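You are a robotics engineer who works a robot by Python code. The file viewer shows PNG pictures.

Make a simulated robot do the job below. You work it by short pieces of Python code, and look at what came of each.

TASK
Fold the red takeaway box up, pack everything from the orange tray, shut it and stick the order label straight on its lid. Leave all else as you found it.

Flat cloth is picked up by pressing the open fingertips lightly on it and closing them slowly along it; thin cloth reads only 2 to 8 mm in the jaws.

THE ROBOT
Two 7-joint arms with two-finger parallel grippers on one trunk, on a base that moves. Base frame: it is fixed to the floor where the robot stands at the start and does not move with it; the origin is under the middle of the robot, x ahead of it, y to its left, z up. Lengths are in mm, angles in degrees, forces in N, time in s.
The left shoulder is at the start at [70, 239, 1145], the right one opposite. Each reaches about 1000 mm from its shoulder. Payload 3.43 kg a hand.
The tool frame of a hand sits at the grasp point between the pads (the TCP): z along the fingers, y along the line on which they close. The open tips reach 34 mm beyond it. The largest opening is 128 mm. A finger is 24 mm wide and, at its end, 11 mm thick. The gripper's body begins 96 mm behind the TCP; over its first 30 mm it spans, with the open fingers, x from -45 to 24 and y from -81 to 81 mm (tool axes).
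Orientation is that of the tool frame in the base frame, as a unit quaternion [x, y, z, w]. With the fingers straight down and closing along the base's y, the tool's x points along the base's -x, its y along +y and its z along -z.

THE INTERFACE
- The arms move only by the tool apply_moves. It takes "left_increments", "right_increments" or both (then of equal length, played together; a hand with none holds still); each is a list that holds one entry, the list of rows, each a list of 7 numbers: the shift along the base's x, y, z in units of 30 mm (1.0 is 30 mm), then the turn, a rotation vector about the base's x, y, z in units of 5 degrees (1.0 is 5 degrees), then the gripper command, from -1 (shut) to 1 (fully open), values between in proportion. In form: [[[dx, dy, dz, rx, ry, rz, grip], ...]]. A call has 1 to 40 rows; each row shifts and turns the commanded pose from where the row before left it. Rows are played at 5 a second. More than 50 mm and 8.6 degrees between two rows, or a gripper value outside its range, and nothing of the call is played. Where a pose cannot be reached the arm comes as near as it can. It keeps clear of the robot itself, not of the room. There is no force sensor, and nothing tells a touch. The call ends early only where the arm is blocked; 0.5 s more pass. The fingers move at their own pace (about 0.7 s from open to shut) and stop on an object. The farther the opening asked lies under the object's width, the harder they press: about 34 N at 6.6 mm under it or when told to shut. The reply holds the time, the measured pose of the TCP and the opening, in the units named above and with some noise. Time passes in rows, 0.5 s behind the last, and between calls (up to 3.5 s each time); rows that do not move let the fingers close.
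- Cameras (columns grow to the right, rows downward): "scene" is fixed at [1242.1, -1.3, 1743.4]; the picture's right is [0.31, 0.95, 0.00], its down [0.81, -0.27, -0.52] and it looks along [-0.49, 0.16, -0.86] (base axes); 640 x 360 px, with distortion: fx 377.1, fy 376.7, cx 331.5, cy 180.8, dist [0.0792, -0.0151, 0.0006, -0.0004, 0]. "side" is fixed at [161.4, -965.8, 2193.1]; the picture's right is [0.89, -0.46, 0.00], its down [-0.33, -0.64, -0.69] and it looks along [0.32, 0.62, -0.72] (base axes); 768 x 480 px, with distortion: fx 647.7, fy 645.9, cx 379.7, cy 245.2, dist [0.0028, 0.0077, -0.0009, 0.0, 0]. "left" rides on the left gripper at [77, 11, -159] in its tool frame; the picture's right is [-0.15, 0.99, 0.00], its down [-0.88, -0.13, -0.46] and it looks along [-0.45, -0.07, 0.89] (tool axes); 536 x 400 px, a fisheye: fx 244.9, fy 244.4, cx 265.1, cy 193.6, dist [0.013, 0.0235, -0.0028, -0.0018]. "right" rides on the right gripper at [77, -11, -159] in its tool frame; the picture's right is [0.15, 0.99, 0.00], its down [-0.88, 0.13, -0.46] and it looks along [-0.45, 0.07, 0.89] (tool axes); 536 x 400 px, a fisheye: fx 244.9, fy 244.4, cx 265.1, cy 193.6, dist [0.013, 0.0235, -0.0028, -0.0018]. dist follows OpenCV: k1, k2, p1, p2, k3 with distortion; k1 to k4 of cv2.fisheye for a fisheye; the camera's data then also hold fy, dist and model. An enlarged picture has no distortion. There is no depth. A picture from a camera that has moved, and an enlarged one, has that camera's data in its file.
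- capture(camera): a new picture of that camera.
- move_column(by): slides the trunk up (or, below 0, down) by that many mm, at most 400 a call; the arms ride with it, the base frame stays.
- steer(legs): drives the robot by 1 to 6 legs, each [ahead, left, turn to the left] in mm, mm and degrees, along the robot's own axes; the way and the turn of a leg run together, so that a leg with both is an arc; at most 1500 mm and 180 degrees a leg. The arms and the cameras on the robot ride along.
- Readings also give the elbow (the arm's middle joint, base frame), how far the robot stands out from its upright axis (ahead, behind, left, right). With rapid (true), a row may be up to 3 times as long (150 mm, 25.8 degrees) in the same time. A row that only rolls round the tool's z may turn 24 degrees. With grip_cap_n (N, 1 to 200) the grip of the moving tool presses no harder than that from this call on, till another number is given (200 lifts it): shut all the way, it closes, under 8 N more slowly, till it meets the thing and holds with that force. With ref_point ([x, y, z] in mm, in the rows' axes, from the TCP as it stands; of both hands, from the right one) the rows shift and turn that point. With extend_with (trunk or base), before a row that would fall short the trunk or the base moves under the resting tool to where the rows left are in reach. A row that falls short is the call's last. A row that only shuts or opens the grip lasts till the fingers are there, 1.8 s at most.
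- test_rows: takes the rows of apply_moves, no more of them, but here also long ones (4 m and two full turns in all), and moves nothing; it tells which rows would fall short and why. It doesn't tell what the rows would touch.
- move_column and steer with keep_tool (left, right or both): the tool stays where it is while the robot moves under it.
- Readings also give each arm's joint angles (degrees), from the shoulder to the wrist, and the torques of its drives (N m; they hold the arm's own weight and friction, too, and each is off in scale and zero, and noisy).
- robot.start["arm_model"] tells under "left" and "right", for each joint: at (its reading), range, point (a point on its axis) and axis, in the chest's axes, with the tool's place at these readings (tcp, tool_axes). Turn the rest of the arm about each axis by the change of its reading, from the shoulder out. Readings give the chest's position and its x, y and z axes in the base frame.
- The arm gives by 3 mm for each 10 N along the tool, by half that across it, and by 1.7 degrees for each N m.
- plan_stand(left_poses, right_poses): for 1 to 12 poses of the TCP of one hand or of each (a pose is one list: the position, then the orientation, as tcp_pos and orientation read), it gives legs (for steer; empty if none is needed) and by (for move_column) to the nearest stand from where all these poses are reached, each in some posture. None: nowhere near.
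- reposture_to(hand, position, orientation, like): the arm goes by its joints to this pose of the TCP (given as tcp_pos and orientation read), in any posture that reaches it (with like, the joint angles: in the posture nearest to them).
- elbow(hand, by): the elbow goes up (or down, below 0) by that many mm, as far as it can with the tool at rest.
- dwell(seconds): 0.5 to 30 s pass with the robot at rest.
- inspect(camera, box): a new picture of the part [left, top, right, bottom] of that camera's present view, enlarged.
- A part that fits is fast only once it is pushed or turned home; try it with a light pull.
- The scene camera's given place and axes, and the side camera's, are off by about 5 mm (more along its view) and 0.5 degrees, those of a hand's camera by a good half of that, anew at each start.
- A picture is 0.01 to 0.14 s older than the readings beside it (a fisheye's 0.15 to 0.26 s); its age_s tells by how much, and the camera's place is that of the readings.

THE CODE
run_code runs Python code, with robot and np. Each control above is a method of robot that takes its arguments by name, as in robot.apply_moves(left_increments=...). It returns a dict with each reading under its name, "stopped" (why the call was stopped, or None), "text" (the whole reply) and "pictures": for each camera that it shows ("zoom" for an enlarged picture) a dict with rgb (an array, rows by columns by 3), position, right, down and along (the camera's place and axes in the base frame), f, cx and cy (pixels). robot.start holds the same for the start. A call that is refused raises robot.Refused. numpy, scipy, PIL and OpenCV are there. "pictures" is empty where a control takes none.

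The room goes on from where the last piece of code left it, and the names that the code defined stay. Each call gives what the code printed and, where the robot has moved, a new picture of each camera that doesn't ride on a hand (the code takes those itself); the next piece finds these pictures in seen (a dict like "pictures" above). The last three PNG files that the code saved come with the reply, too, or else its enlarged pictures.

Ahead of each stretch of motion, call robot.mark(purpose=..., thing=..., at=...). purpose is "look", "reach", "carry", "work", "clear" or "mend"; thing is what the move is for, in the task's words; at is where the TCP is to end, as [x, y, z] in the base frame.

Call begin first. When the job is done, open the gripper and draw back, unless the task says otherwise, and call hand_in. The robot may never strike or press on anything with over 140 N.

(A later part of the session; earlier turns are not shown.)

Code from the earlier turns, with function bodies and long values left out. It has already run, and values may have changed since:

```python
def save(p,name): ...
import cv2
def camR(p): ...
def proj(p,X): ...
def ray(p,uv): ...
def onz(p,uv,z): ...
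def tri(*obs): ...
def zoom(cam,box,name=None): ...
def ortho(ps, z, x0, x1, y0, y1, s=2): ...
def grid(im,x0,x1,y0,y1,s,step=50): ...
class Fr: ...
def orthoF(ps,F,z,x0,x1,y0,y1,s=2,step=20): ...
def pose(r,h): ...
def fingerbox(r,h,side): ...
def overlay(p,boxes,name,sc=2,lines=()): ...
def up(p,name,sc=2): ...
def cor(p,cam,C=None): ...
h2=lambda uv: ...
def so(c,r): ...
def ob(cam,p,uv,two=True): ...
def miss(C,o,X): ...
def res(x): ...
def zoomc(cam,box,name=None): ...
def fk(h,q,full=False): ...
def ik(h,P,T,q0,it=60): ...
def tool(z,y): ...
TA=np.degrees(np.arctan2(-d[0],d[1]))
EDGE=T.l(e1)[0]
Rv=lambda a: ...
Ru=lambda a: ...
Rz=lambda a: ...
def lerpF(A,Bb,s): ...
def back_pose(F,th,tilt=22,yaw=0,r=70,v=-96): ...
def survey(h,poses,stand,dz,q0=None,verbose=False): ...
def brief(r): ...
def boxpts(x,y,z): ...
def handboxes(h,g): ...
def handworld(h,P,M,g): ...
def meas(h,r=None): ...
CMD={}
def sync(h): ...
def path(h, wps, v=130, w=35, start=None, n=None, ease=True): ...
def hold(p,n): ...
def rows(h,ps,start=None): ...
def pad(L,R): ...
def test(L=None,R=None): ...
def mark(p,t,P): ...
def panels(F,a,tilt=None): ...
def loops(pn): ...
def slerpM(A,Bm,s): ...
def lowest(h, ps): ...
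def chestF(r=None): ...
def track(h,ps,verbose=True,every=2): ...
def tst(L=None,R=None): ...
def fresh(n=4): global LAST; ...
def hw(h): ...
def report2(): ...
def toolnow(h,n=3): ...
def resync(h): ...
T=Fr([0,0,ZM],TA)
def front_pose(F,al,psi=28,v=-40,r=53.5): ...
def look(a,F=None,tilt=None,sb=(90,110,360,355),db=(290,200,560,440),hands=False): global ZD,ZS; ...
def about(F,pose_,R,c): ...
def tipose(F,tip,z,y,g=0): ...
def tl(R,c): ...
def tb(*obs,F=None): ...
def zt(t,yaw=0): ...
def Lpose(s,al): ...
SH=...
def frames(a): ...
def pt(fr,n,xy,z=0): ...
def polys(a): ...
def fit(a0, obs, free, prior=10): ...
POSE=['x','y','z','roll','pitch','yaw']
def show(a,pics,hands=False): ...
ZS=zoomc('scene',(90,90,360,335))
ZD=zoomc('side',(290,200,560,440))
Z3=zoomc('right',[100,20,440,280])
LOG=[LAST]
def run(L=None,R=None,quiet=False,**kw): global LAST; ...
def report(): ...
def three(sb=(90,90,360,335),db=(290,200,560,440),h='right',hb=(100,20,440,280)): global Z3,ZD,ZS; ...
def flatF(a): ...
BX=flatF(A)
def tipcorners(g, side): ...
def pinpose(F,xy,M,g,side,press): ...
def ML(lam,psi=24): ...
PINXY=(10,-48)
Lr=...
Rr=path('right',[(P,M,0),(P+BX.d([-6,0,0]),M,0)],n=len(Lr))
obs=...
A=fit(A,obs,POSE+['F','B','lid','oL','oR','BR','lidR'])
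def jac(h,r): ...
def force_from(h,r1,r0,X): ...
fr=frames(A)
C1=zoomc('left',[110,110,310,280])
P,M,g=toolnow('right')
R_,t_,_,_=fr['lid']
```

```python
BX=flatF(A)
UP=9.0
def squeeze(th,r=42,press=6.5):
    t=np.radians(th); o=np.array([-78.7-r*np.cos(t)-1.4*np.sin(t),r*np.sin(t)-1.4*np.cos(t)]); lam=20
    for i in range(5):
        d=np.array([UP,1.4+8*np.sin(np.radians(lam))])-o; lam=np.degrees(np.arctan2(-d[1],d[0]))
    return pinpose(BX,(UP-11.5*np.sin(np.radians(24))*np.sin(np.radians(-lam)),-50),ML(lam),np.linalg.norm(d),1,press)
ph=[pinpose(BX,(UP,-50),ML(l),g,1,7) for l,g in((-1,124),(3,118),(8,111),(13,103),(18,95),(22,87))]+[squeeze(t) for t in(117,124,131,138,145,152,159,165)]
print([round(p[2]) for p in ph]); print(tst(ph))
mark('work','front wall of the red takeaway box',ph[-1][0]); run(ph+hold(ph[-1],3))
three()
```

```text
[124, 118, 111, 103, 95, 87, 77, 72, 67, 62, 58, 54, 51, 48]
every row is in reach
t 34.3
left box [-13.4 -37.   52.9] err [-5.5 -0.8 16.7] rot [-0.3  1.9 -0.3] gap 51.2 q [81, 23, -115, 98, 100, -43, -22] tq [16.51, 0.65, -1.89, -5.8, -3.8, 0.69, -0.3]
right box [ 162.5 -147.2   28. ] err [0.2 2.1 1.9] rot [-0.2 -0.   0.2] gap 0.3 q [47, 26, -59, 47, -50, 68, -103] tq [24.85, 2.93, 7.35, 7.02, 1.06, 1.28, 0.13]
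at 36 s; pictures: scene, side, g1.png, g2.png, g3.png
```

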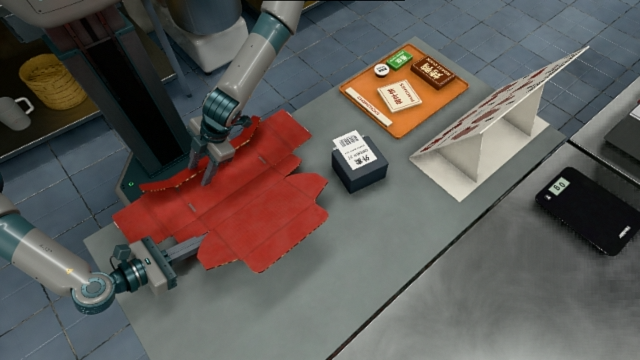

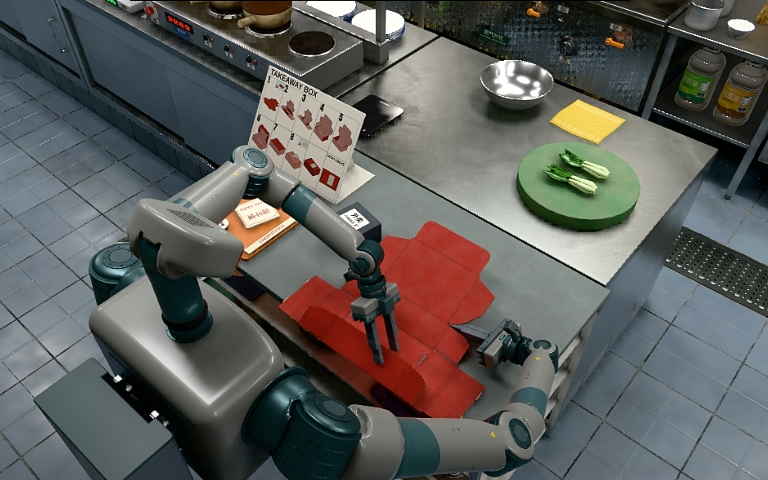

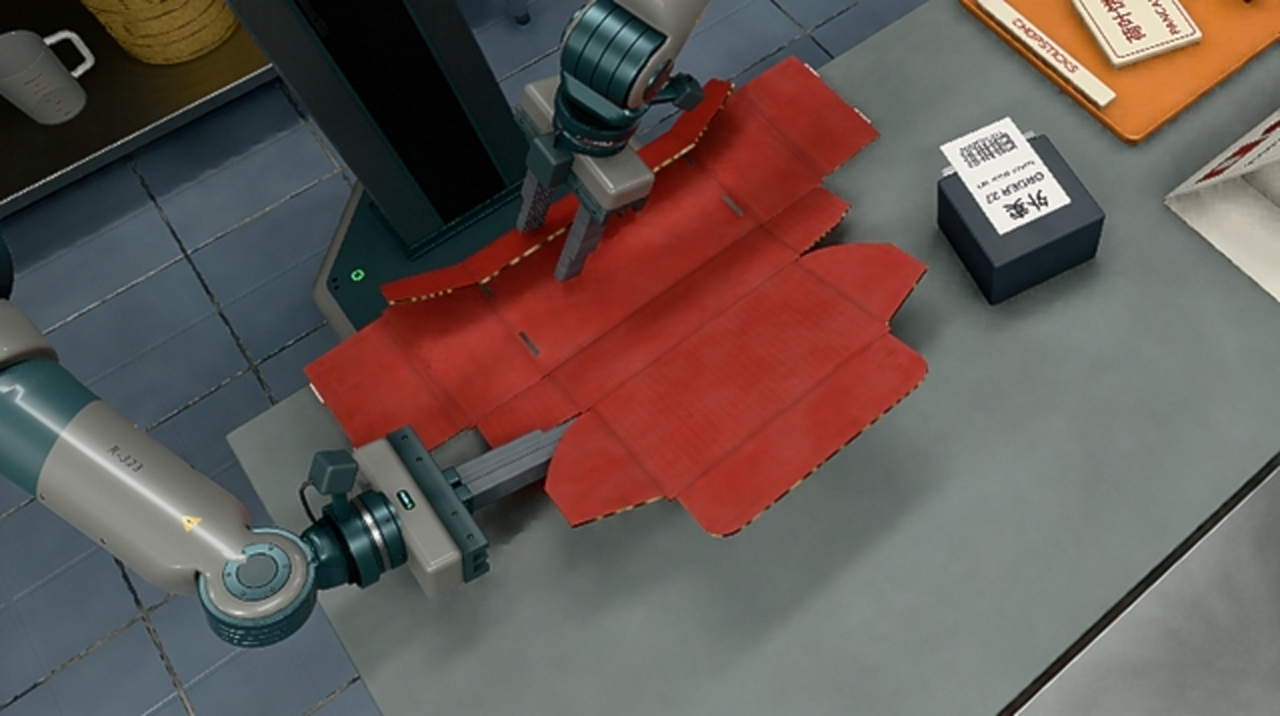

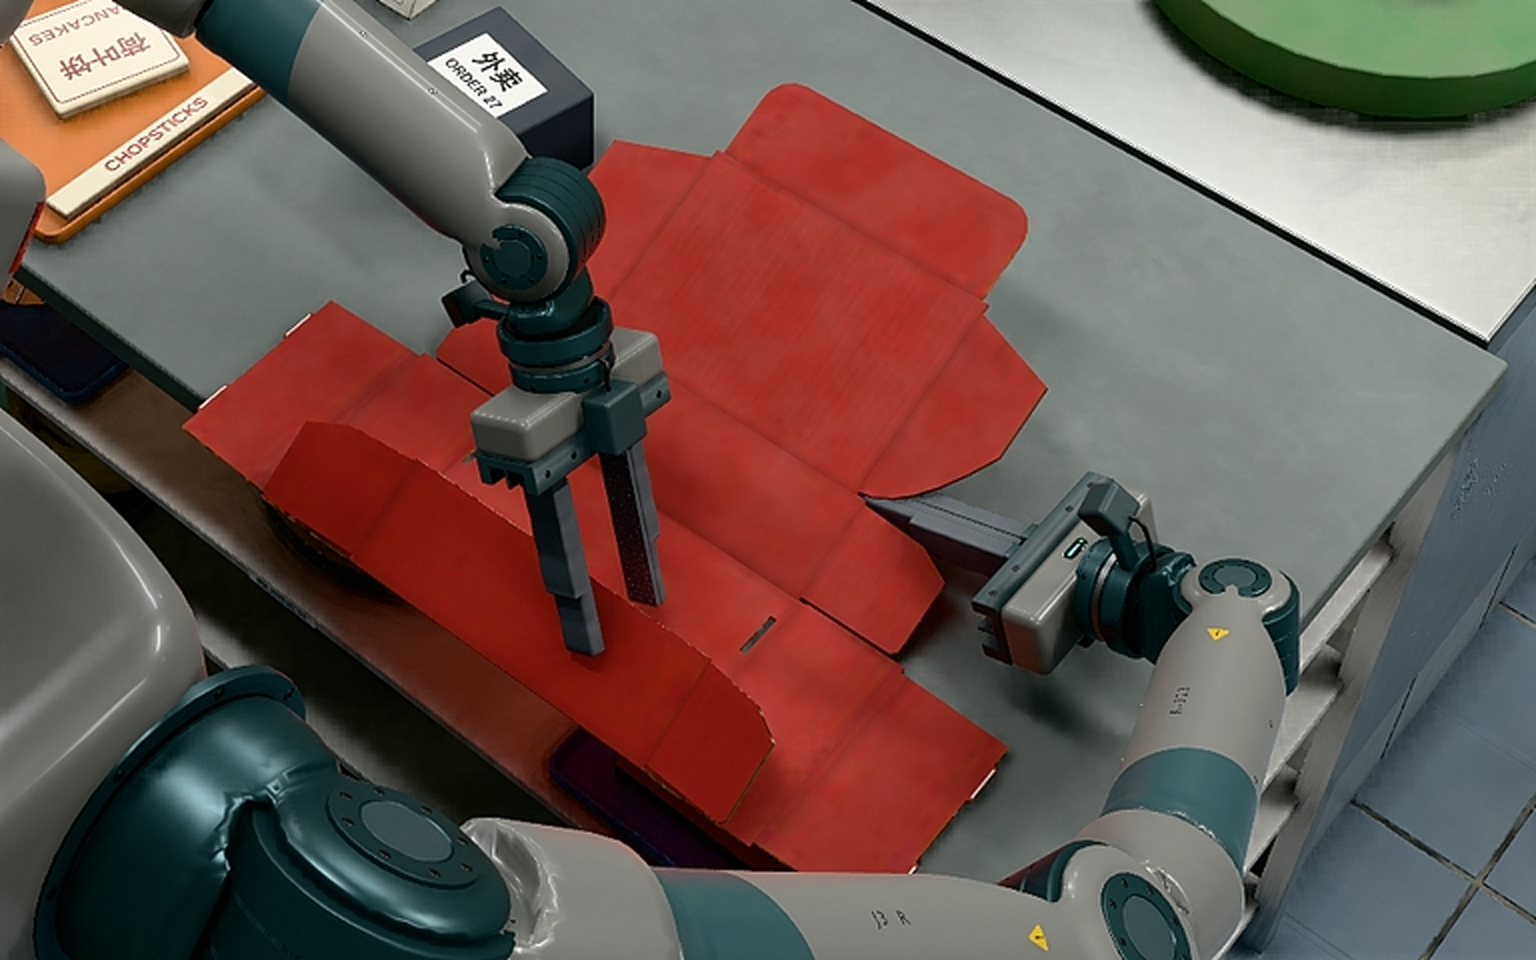

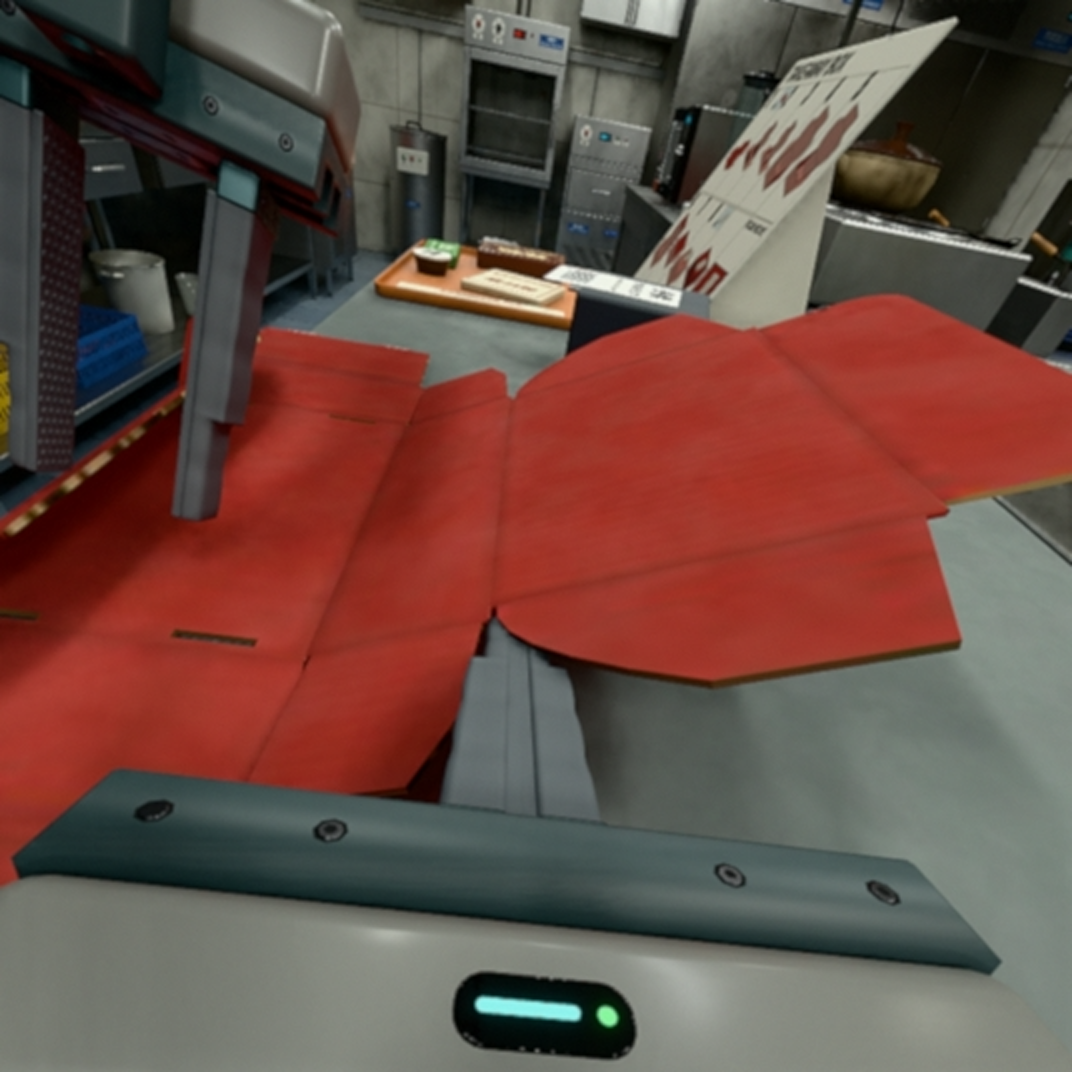

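```python
obs=[(ZS,'lidR',(123.5,69.2),(573,526)),(ZD,'lidR',(123.5,69.2),(1047,389)),(Z3,'lidR',(123.5,69.2),(961,642)),
(ZS,'lidL',(123.5,69.2),(929,268)),(ZD,'lidL',(123.5,69.2),(615,141)),(Z3,'lidL',(123.5,69.2),(680,315)),
(ZS,'iL',(73,76.2),(880,135)),(Z3,'iL',(73,76.2),(429,355)),(ZD,'iL',(73,76.2),(332,300)),(ZS,'iL',(-73,76.2),(793,56)),(ZD,'iL',(-73,76.2),(183,427)),
(ZS,'iR',(-73,76.2),(304,370)),(ZD,'iR',(73,76.2),(1008,748)),
(ZS,'bot',(41.8,-116.8),(528,344)),(ZS,'bot',(41.8,116.8),(732,206)),(ZD,'bot',(41.8,-116.8),(758,633)),(Z3,'bot',(41.8,-116.8),(214,638)),
(ZD,'FL',(60,74.6,-1),(305,422)),(ZD,'FR',(60,74.6,-1),(773,742)),(ZS,'FL',(60,74.6),(733,84)),(ZS,'FR',(60,74.6),(388,303)),(ZS,'F',(78.2,120.3),(695,145)),(ZS,'F',(78.2,-120.3),(481,282)),(ZD,'F',(78.2,-120.3,-1),(711,659)),(ZD,'F',(78.2,120.3,-1),(417,459))]
A['F']=145;A['FL']=A['FR']=-15
A=fit(A,obs,POSE+['F','B','lid','oL','oR','FL','FR','lidR'],prior=30)
P,M,g=toolnow('left'); print('inner tip',BX.l(P+tipcorners(g,1)@M.T),'outer',BX.l(P+tipcorners(g,-1)@M.T))
print('left pushes with',force_from('left',LOG[-1],LOG[-3],P+M@[11,-g/2,34]))
C1=zoomc('left',[150,110,370,280]); up(C1,'g1.png'); C2=zoomc('side',[385,365,455,425]); up(C2,'g2.png');C3=zoomc('side',[295,290,375,350]); up(C3,'g3.png')
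```

```text
{'x': 510.4, 'y': -320.4, 'F': 146.0, 'B': 17.4, 'z': 0.2, 'roll': -0.4, 'pitch': -0.3, 'yaw': 1.0, 'lid': 9.8, 'oL': 0.9, 'oR': -0.6, 'BR': 13.8, 'lidR': 6.6, 'FL': -20.8, 'FR': -19.8}
miss [0.9 0.4 0.8 1.3 1.4 0.3 0.4 1.2 1.7 0.5 0.8 0.6 1.1 1.2 1.1 1.4 1.7 0.4 1.4 0.4 0.9 1.  2.5 1.1 0.5]
inner tip [[  8.5 -60.8  18.4]
 [ 16.4 -60.8  16.6]
 [  6.6 -39.8   9.1]
 [ 14.4 -39.9   7.4]] outer [[-41.5 -60.7  29.4]
 [-49.3 -60.7  31.1]
 [-43.4 -39.7  20.1]
 [-51.2 -39.7  21.9]]
left pushes with (array([  8.7,  -5.1, -34.9]), array([-0.5,  0.6,  0.5,  1.2, -0.1, -0. ,  0.1]))
at 40 s; pictures: g1.png, g2.png, g3.png
```

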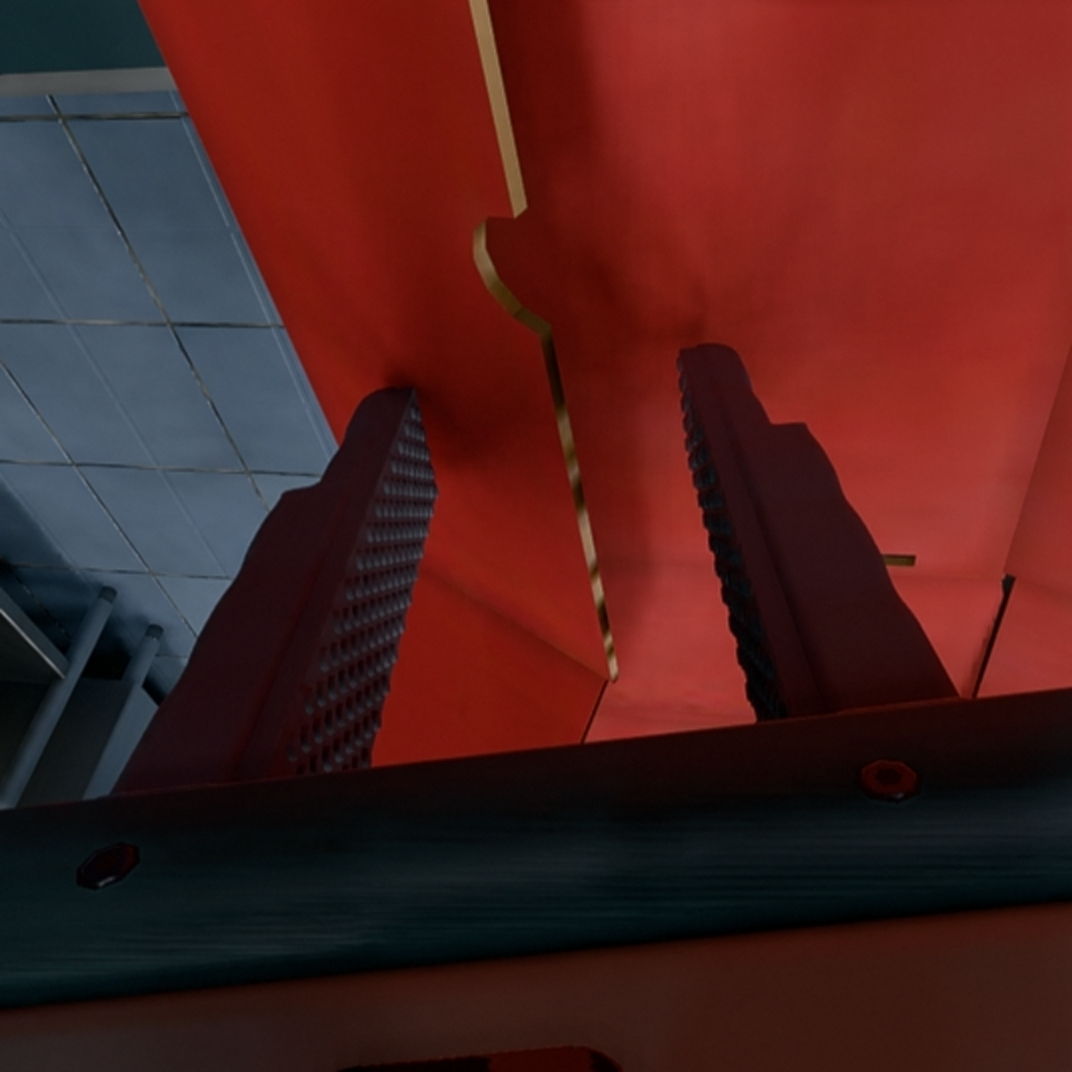

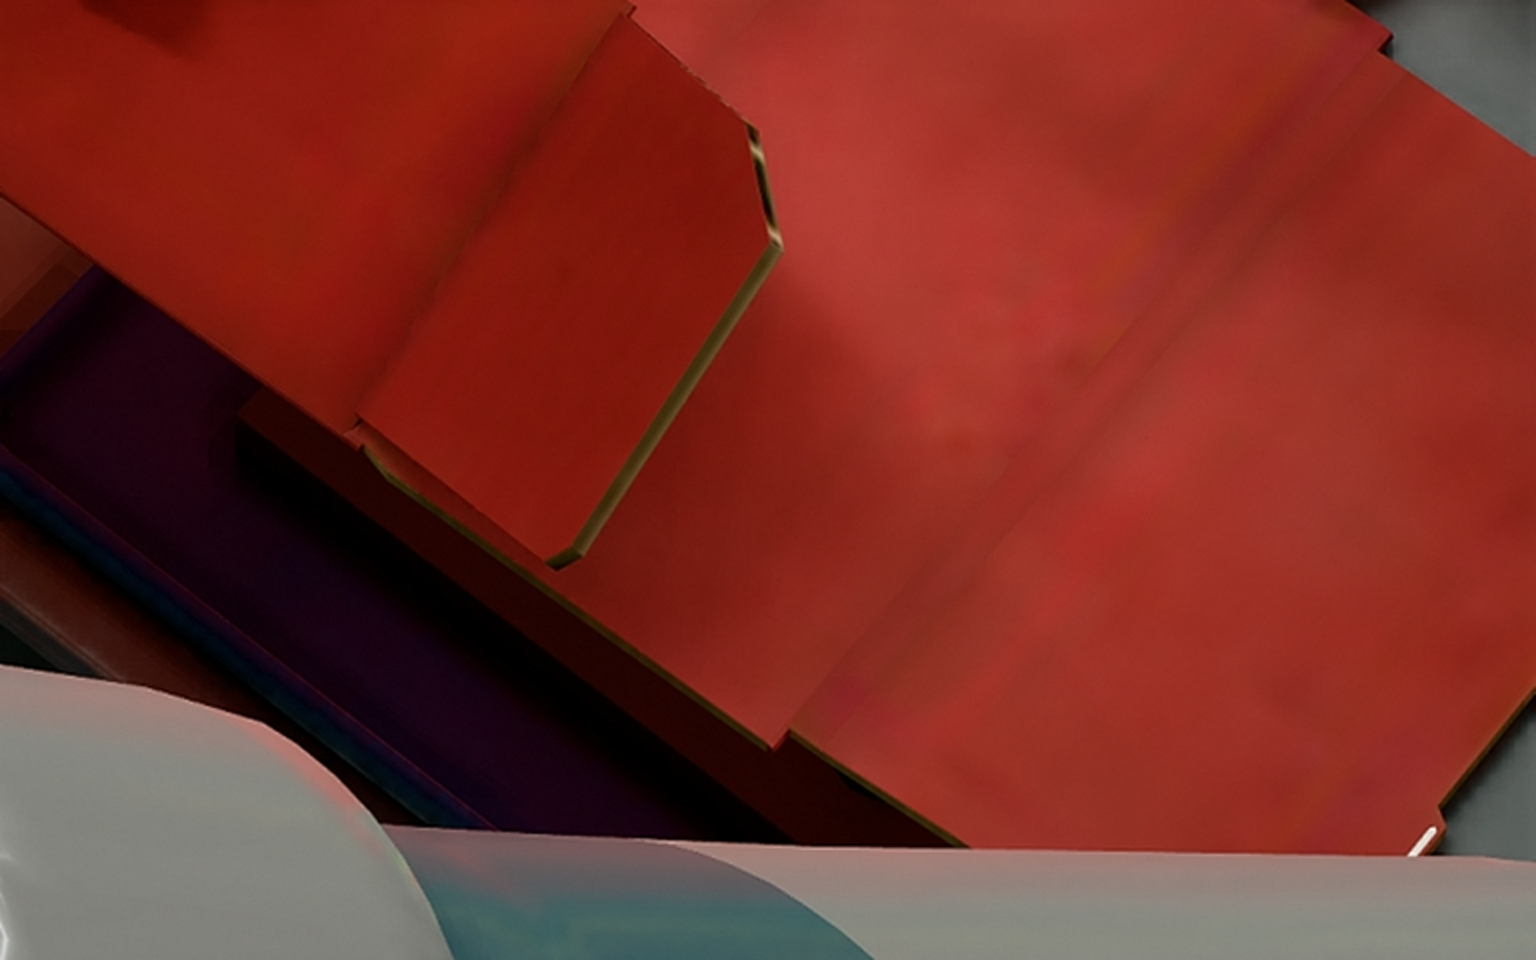

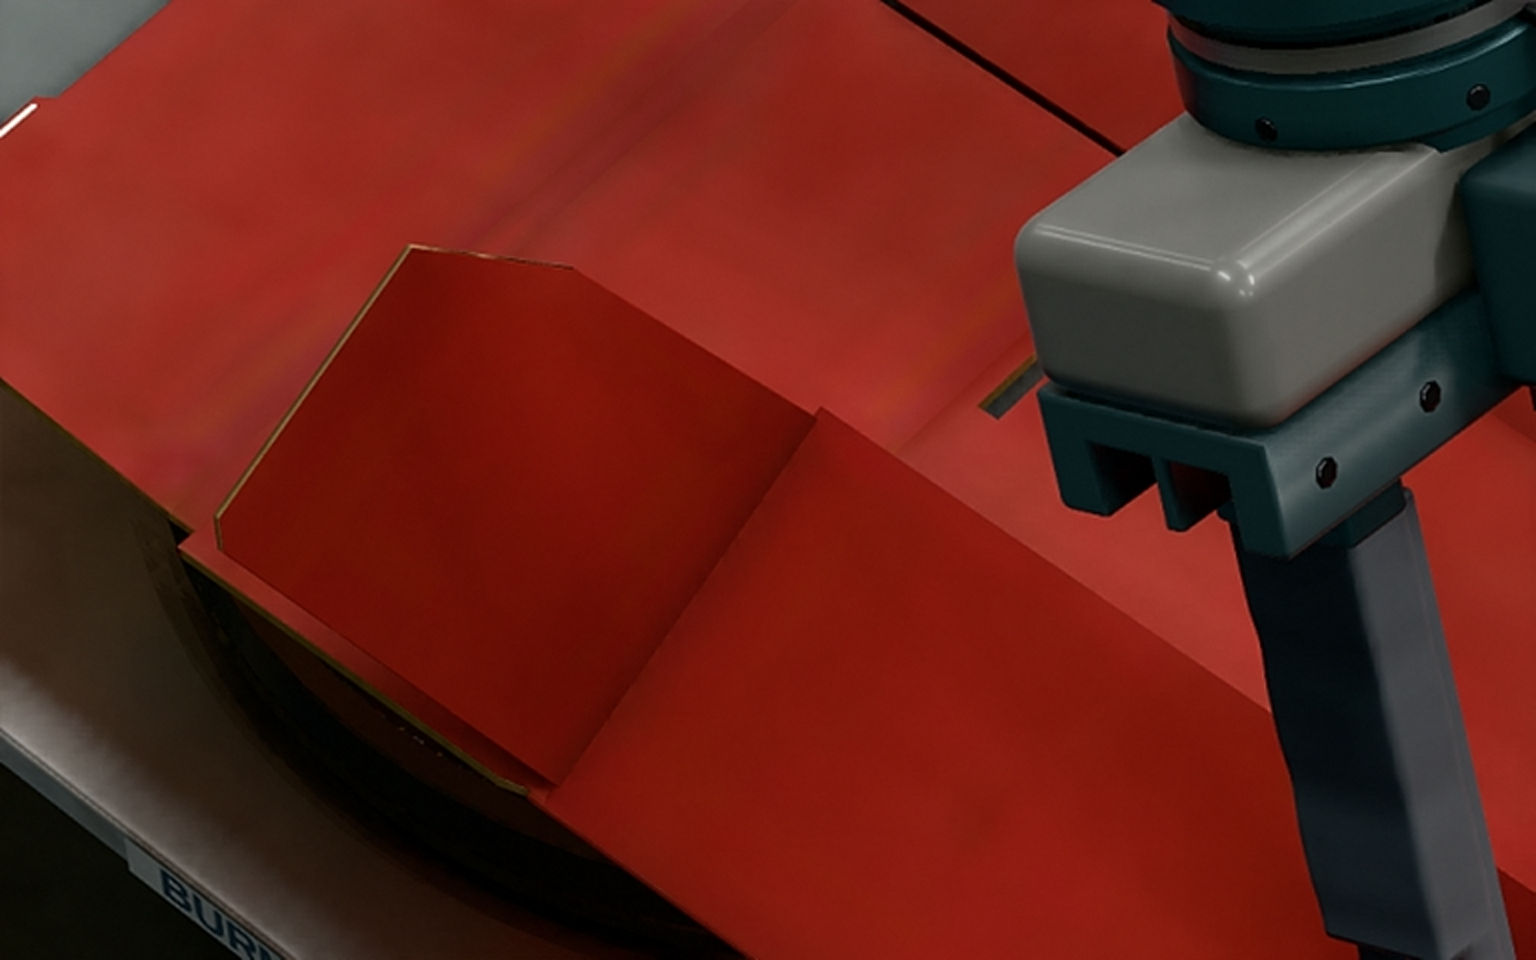

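```python
back=[ph[11],ph[9],ph[7],ph[5],ph[3],ph[1],pinpose(BX,(UP,-50),ML(-3),128,1,8)]
mark('work','front wall of the red takeaway box',back[-1][0]); run(back)
three()
```

```text
Traceback (most recent call last):
  File "code41", line 3, in <module>
    mark('work','front wall of the red takeaway box',back[-1][0]); run(back)
                                                                   ~~~^^^^^^
  File "code34", line 11, in run
    LAST=robot.apply_moves(**a); LOG.append({k_:v for k_,v in LAST.items() if k_!='pictures'})
Refused: row 5 steps farther than a row can; nothing moved
at 41 s; pictures: scene, side
```

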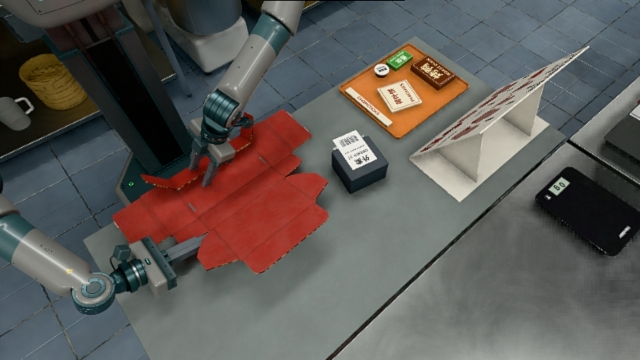

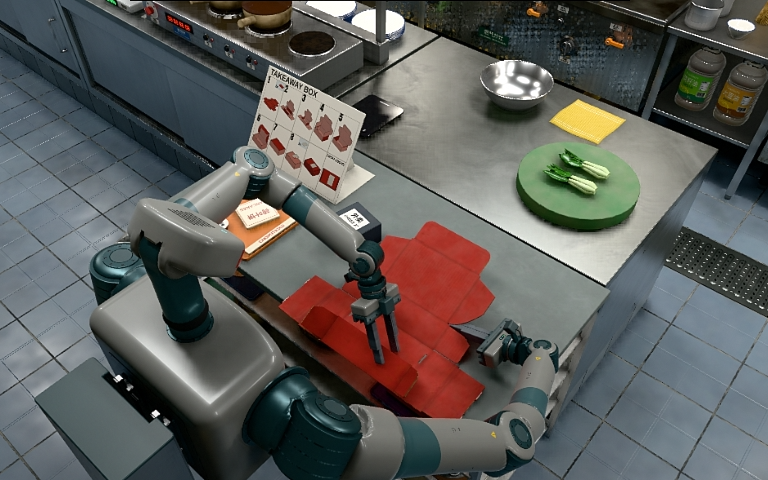

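```python
back=[ph[11],ph[9],ph[7],ph[5],ph[4],ph[3],ph[2],ph[1],pinpose(BX,(UP,-50),ML(-3),128,1,8)]
mark('work','front wall of the red takeaway box',back[-1][0]); run(back)
three()
```

```text
t 43.2
left box [-54.1 -36.2  31.9] err [ 2.5 -0.   6.2] rot [-0.1 -2.1  0.2] gap 127.9 q [80, 24, -121, 115, 51, -41, 18] tq [19.23, -1.34, 3.35, 3.58, 0.91, 0.42, 0.36]
right box [ 161.4 -146.2   27.9] err [-0.9  3.1  1.8] rot [-0.1  0.   0.2] gap 0.3 q [47, 26, -60, 48, -49, 68, -103] tq [28.05, 4.21, 11.22, 4.86, 1.44, 0.14, 0.04]
at 43 s; pictures: scene, side, g1.png, g2.png, g3.png
```

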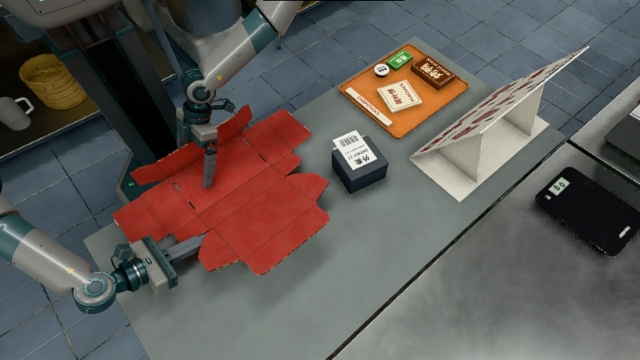

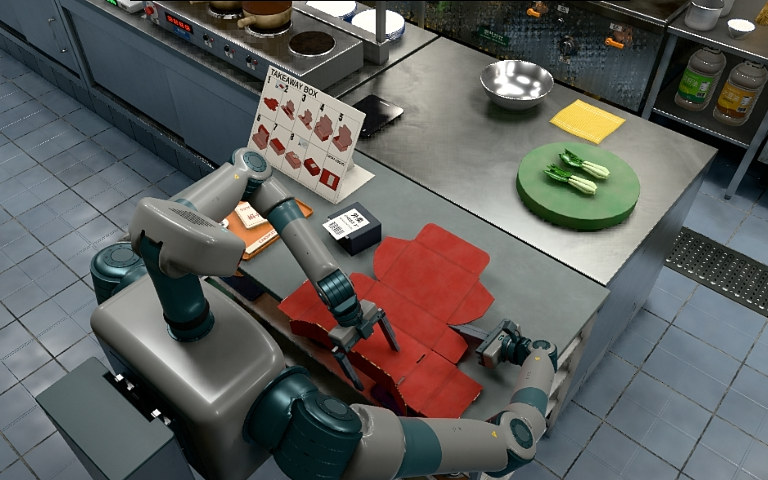

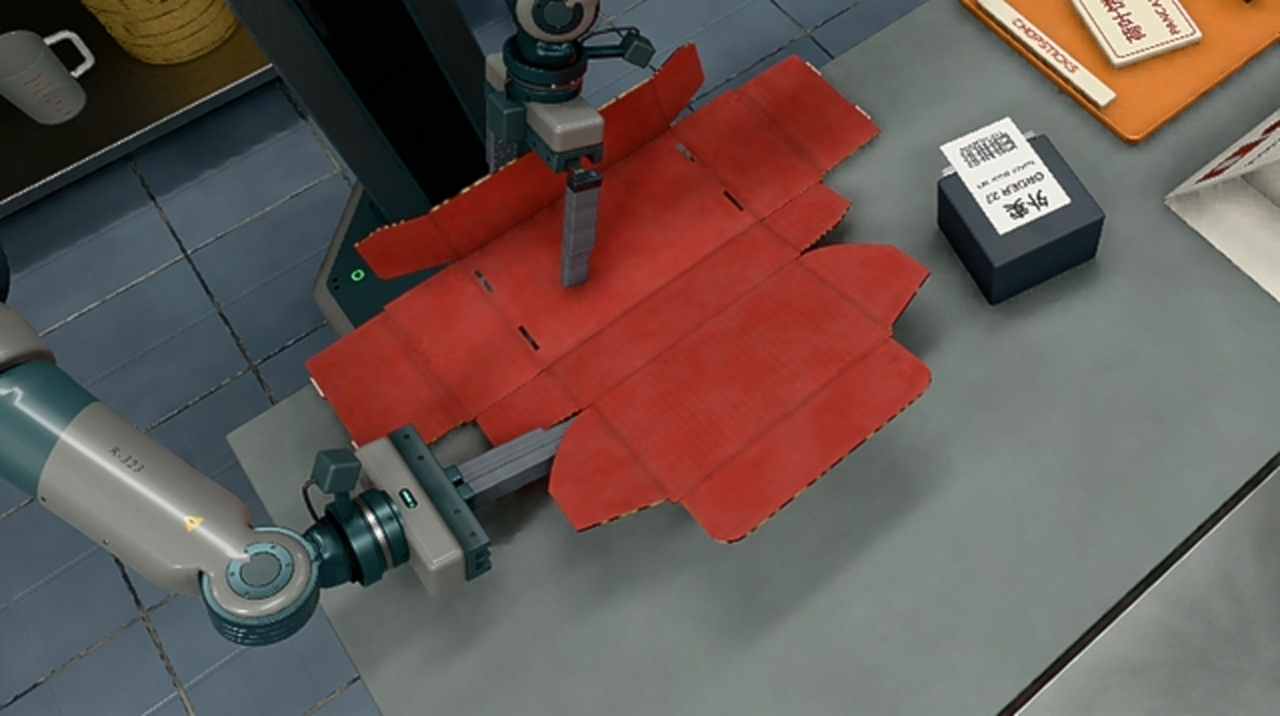

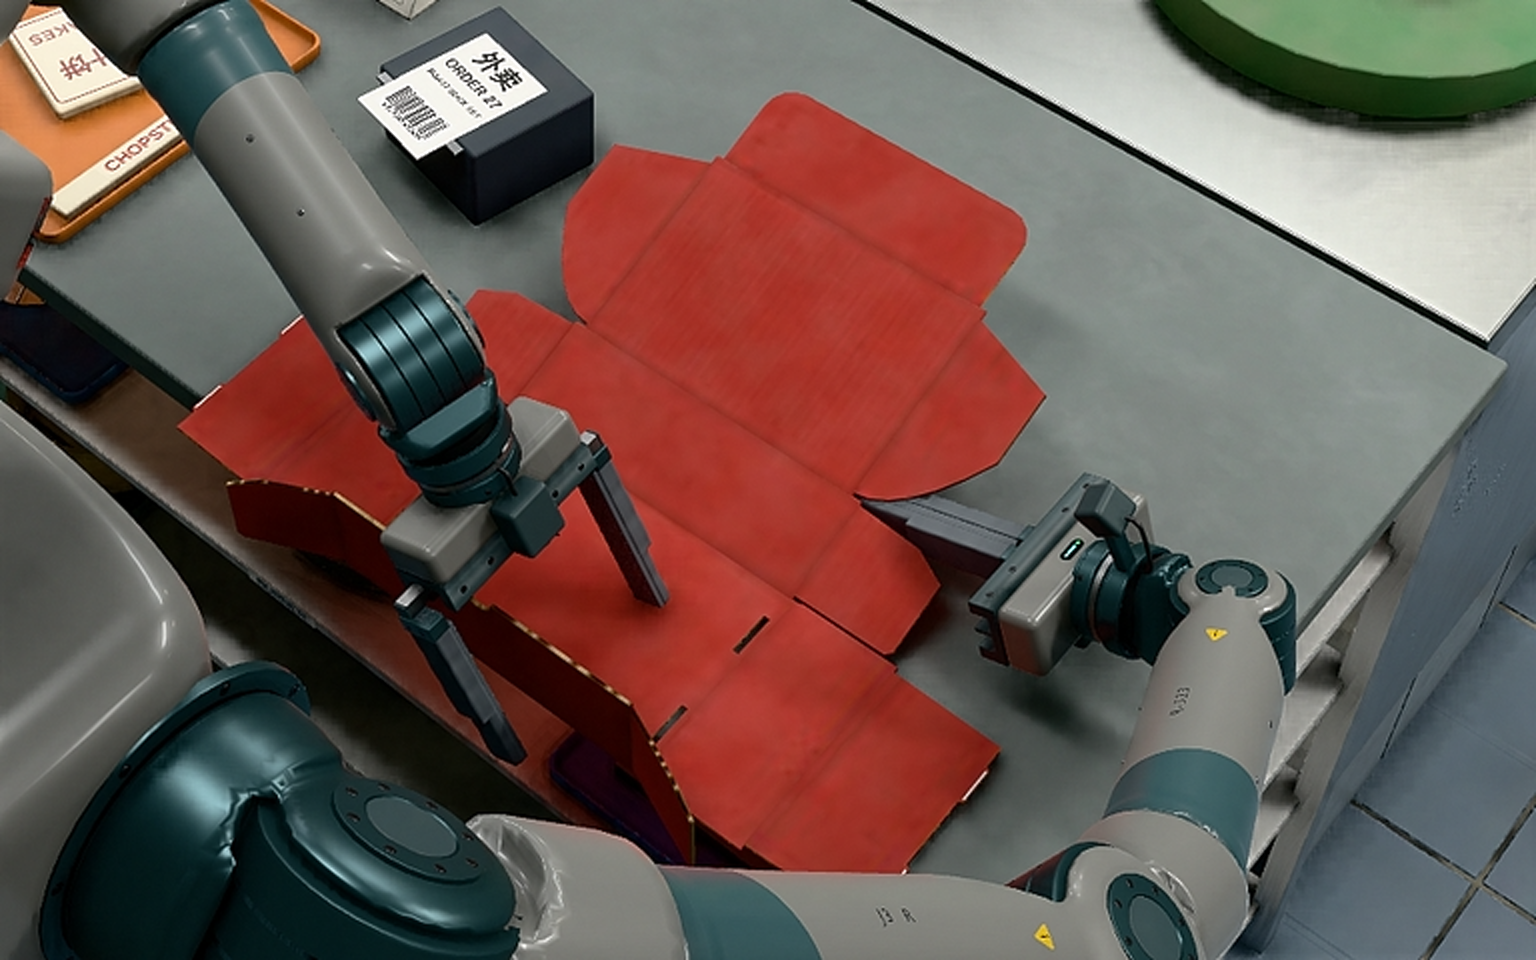

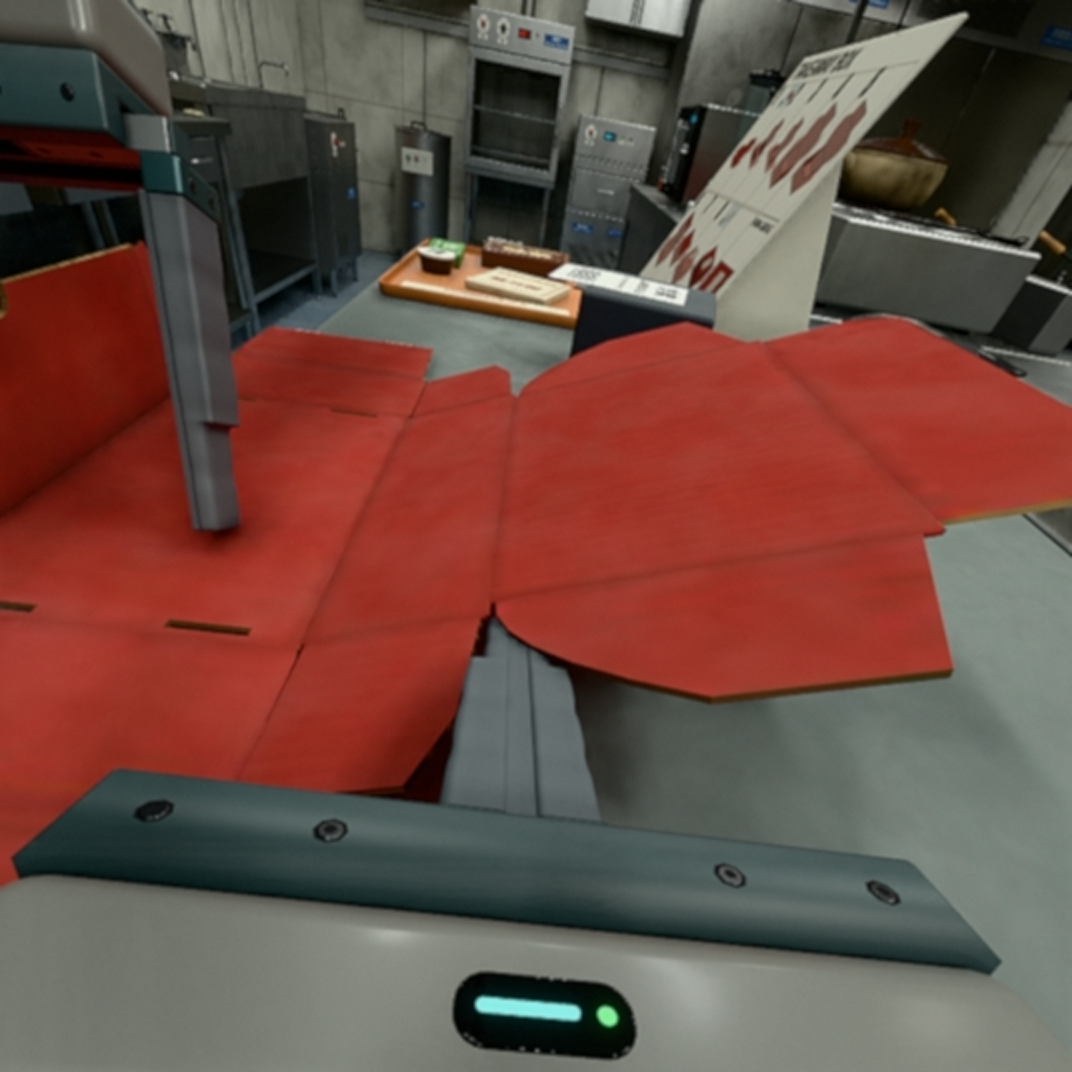

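```python
obs=[(ZS,'lidR',(123.5,69.2),(578,531)),(ZD,'lidR',(123.5,69.2),(1046,397)),(Z3,'lidR',(123.5,69.2),(952,671)),
(ZS,'lidL',(123.5,69.2),(931,270)),(ZD,'lidL',(123.5,69.2),(614,144)),(Z3,'lidL',(123.5,69.2),(688,323)),
(ZS,'iL',(73,76.2),(881,129)),(Z3,'iL',(73,76.2),(433,349)),(ZS,'iL',(-73,76.2),(794,53)),(ZD,'iL',(-73,76.2),(178,427)),
(ZS,'iR',(-73,76.2),(306,362)),(ZD,'iR',(73,76.2),(1001,749)),
(ZS,'bot',(41.8,-116.8),(529,338)),(ZS,'bot',(-41.8,-116.8),(484,282)),(ZS,'bot',(41.8,116.8),(734,201)),(ZD,'bot',(41.8,-116.8),(751,634)),(Z3,'bot',(41.8,-116.8),(208,628)),
(ZD,'FL',(60,74.6,0),(228,484)),(ZD,'FR',(60,74.6,0),(692,820)),(ZS,'FL',(60,74.6),(693,42)),(ZS,'FR',(60,74.6),(355,245)),(ZS,'F',(78.2,120.3),(655,76)),(ZS,'F',(78.2,-120.3),(431,212)),(ZD,'F',(78.2,-120.3,0),(632,704)),(ZD,'F',(78.2,120.3,0),(335,493))]
A['F']=88;A['FL']=A['FR']=-25
A=fit(A,obs,POSE+['F','B','lid','oL','oR','FL','FR','lidR'],prior=30)
C1=zoomc('left',[110,110,370,280]); up(C1,'g1.png')
```

```text
{'x': 507.1, 'y': -317.0, 'F': 89.0, 'B': 18.7, 'z': 1.1, 'roll': -0.2, 'pitch': -1.4, 'yaw': 0.6, 'lid': 1.6, 'oL': 0.7, 'oR': 0.3, 'BR': 13.8, 'lidR': 3.2, 'FL': -24.9, 'FR': -23.7}
miss [1.3 0.4 1.  1.6 1.5 2.6 2.2 1.5 2.1 0.8 1.8 0.3 0.4 1.  0.3 1.  2.1 1.1 0.6 0.9 0.6 4.9 0.7 0.8 1.5]
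at 43 s; pictures: g1.png
```

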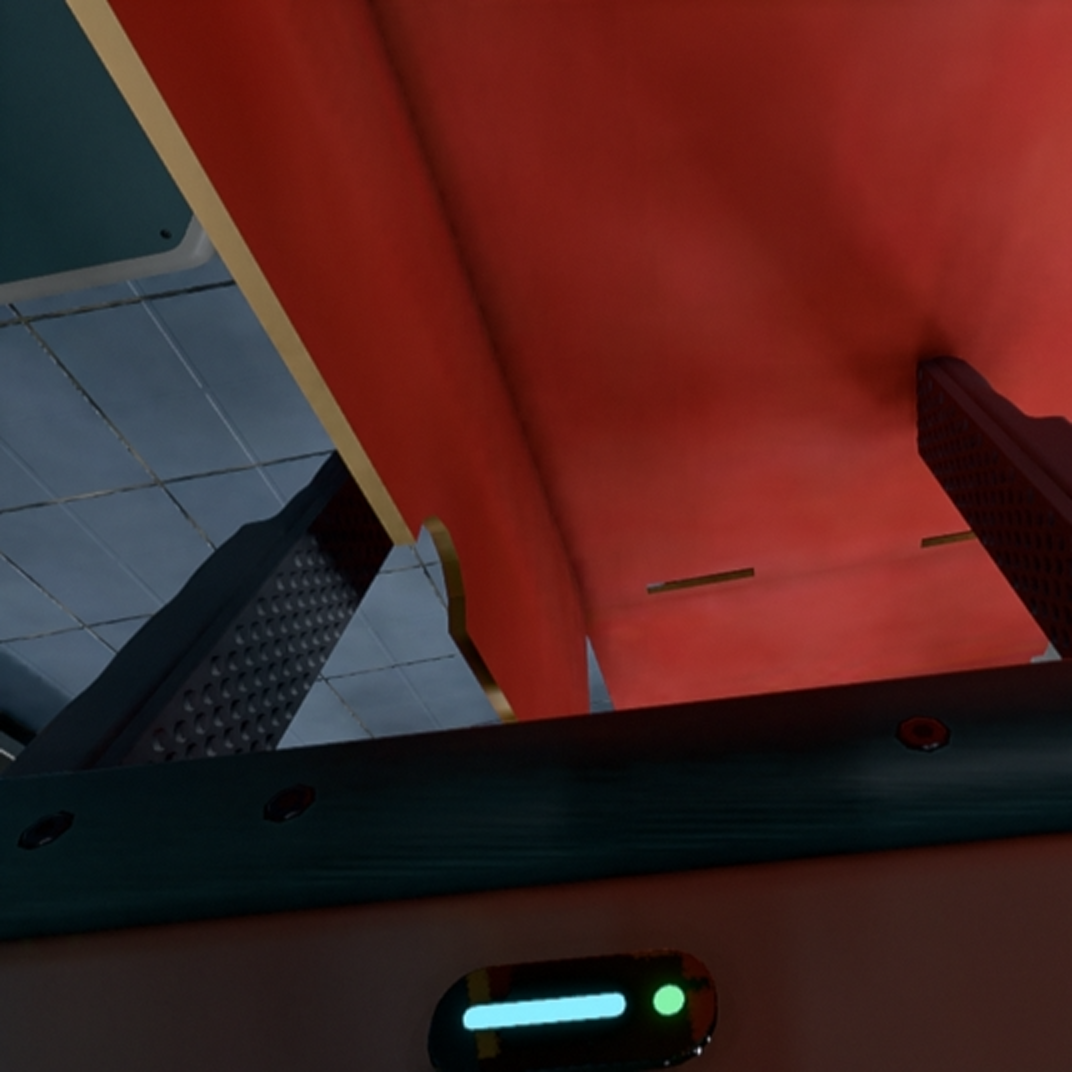

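```python
from matplotlib.path import Path as MP
def samp(poly,d=4):
    poly=np.array(poly,float); lo,hi=poly.min(0),poly.max(0)
    g=np.array([(x,y) for x in np.arange(lo[0],hi[0],2*d) for y in np.arange(lo[1],hi[1],2*d)]); g=g[MP(poly).contains_points(g)]
    e=[a+(b-a)*s for a,b in zip(poly,np.roll(poly,-1,0)) for s in np.linspace(0,1,int(np.linalg.norm(b-a)/d)+2)[:-1]]
    return np.r_[g.reshape(-1,2),e]
SAMP={k:samp(v,2.5) for k,v in SH.items()}
PN=['tip+','tip-','fing+','fing-','house','knob','wrist','cam']
def handboxes(h,g):
    s=11 if h=='left' else -11; g=g/2
    return [((-12,12),(g,g+10.5),(-7,34)),((-12,12),(-g-10.5,-g),(-7,34)),((-13,13),(g,g+16.5),(-96,-7)),((-13,13),(-g-16.5,-g),(-96,-7)),
      ((-24,24),(-66,66),(-150,-96)),((-45,-24),(-17,17),(-140,-96)),((-38,38),(-38,38),(-275,-150)),((30,98),(s-16,s+16),(-190,-152))]
def clear(h,p,a,lim=8,skip=()):
    fr=frames(a); out=[]
    for n in fr:
        if n in skip: continue
        X=(pt(fr,n,SAMP[fr[n][3]])-p[0])@p[1]
        for k,b in zip(PN,handboxes(h,p[2])):
            b=np.array(b,float); q=np.abs(X-b.mean(1))-(b[:,1]-b[:,0])/2
            d=(np.linalg.norm(np.maximum(q,0),axis=1)+np.minimum(q.max(1),0)).min()-1.4
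            if d<lim: out.append('%s/%s %.0f'%(k,n,d))
    for k,X in zip(PN,handworld(h,*p[:3])):
        X=T.l(X); X=X[(X[:,0]>EDGE-3)&(X[:,1]>-690)]
        if len(X) and X[:,2].min()+1.4<lim: out.append('%s/table %.0f'%(k,X[:,2].min()+1.4))
    return ', '.join(out)
BX=flatF(A); A0=dict(A,z=0,roll=0,pitch=0,lid=2,lidR=2,BR=2)
P,M,g=toolnow('left'); tipL=BX.l(P+M@[11.5,64,34]); print('pin corner',tipL)
def pin2(F,c,M,g,side,press,sx=1):
    # the pad's tip corner (sx) stays at c (u,v); the lowest corner presses
    ref=M@np.array([11.5*sx,side*g/2,34.]); low=(tipcorners(g,side)@M.T)[:,2].min()
    return (F.w([c[0]-ref[0],c[1]-ref[1],1.4-press-low]),F.R@M,g)
for lam,psi in((-30,24),(-35,15),(-40,10),(-42,5)):
    p=pin2(BX,tipL,ML(lam,psi),128,1,0)
    print(lam,psi,tst(path('left',[p])))
    for th in(130,140): print('   ',th,clear('left',p,dict(A0,B=th),skip=['bot']))
P,M,g=toolnow('right'); print('R tip',BX.l(P+34*M[:,2]))
```

```text
Traceback (most recent call last):
  File "code44", line 2, in <module>
    from matplotlib.path import Path as MP
ModuleNotFoundError: No module named 'matplotlib'
at 43 s; pictures: none, as the robot has not moved
```

```python
def samp(poly,d=4):
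    poly=np.array(poly,float); lo,hi=poly.min(0),poly.max(0); pc=poly.astype(np.float32)
    g=np.array([(x,y) for x in np.arange(lo[0],hi[0],2*d) for y in np.arange(lo[1],hi[1],2*d) if cv2.pointPolygonTest(pc,(float(x),float(y)),False)>0])
    e=[a+(b-a)*s for a,b in zip(poly,np.roll(poly,-1,0)) for s in np.linspace(0,1,int(np.linalg.norm(b-a)/d)+2)[:-1]]
    return np.r_[g.reshape(-1,2),e]
SAMP={k:samp(v,2.5) for k,v in SH.items()}
PN=['tip+','tip-','fing+','fing-','house','knob','wrist','cam']
def handboxes(h,g):
    s=11 if h=='left' else -11; g=g/2
    return [((-12,12),(g,g+10.5),(-7,34)),((-12,12),(-g-10.5,-g),(-7,34)),((-13,13),(g,g+16.5),(-96,-7)),((-13,13),(-g-16.5,-g),(-96,-7)),
      ((-24,24),(-66,66),(-150,-96)),((-45,-24),(-17,17),(-140,-96)),((-38,38),(-38,38),(-275,-150)),((30,98),(s-16,s+16),(-190,-152))]
def clear(h,p,a,lim=8,skip=()):
    fr=frames(a); out=[]
    for n in fr:
        if n in skip: continue
        X=(pt(fr,n,SAMP[fr[n][3]])-p[0])@p[1]
        for k,b in zip(PN,handboxes(h,p[2])):
            b=np.array(b,float); q=np.abs(X-b.mean(1))-(b[:,1]-b[:,0])/2
            d=(np.linalg.norm(np.maximum(q,0),axis=1)+np.minimum(q.max(1),0)).min()-1.4
            if d<lim: out.append('%s/%s %.0f'%(k,n,d))
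    for k,X in zip(PN,handworld(h,*p[:3])):
        X=T.l(X); X=X[(X[:,0]>EDGE-3)&(X[:,1]>-690)]
        if len(X) and X[:,2].min()+1.4<lim: out.append('%s/table %.0f'%(k,X[:,2].min()+1.4))
    return ', '.join(out)
BX=flatF(A); A0=dict(A,z=0,roll=0,pitch=0,lid=2,lidR=2,BR=2)
P,M,g=toolnow('left'); tipL=BX.l(P+M@[11.5,64,34]); print('pin corner',tipL)
def pin2(F,c,M,g,side,press,sx=1):
    # the pad's tip corner (sx) stays at c (u,v); the lowest corner presses
    ref=M@np.array([11.5*sx,side*g/2,34.]); low=(tipcorners(g,side)@M.T)[:,2].min()
    return (F.w([c[0]-ref[0],c[1]-ref[1],1.4-press-low]),F.R@M,g)
for lam,psi in((-25,24),(-30,18),(-35,12),(-40,8)):
    p=pin2(BX,tipL,ML(lam,psi),128,1,0)
    print(lam,psi,tst(path('left',[p])))
    for th in(125,132,140): print('   ',th,clear('left',p,dict(A0,B=th),skip=['bot']))
P,M,g=toolnow('right'); print('R tip',BX.l(P+34*M[:,2]))
```

```text
pin corner [ 17.1 -44.3   2.8]
-25 24 every row is in reach
    125 house/F 2, fing+/lid 7, tip+/table 3
    132 house/F 2, fing+/lid -8, house/lid -12, wrist/lid 7, wrist/tuck -17, tip+/table 3
    140 house/F 2, fing+/B 4, tip+/lid 8, fing+/lid -9, house/lid -25, knob/lid -1, wrist/lid -19, cam/lid -12, house/tuck -2, knob/tuck -2, wrist/tuck -39, cam/tuck -12, cam/lidL -6, tip+/table 3
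-30 18 every row is in reach
    125 house/F 3, tip+/table 3
    132 house/F 3, fing+/lid -2, house/lid -2, house/tuck 7, wrist/tuck 6, tip+/table 3
    140 house/F 3, fing+/lid -9, house/lid -24, wrist/lid -7, cam/lid 4, house/tuck -2, wrist/tuck -34, cam/tuck -4, tip+/table 3
-35 12 every row is in reach
    125 house/F 5, tip+/table 3
    132 house/F 5, fing+/lid 8, tip+/table 3
    140 house/F 5, fing+/lid -9, house/lid -14, house/tuck -1, wrist/tuck -12, tip+/table 3
-40 8 every row is in reach
    125 house/F 4, tip+/table 3
    132 house/F 4, tip+/table 3
    140 house/F 4, fing+/lid -4, house/lid -2, house/tuck -1, tip+/table 3
R tip [ 164.6 -119.    14.6]
at 43 s; pictures: scene, side
```

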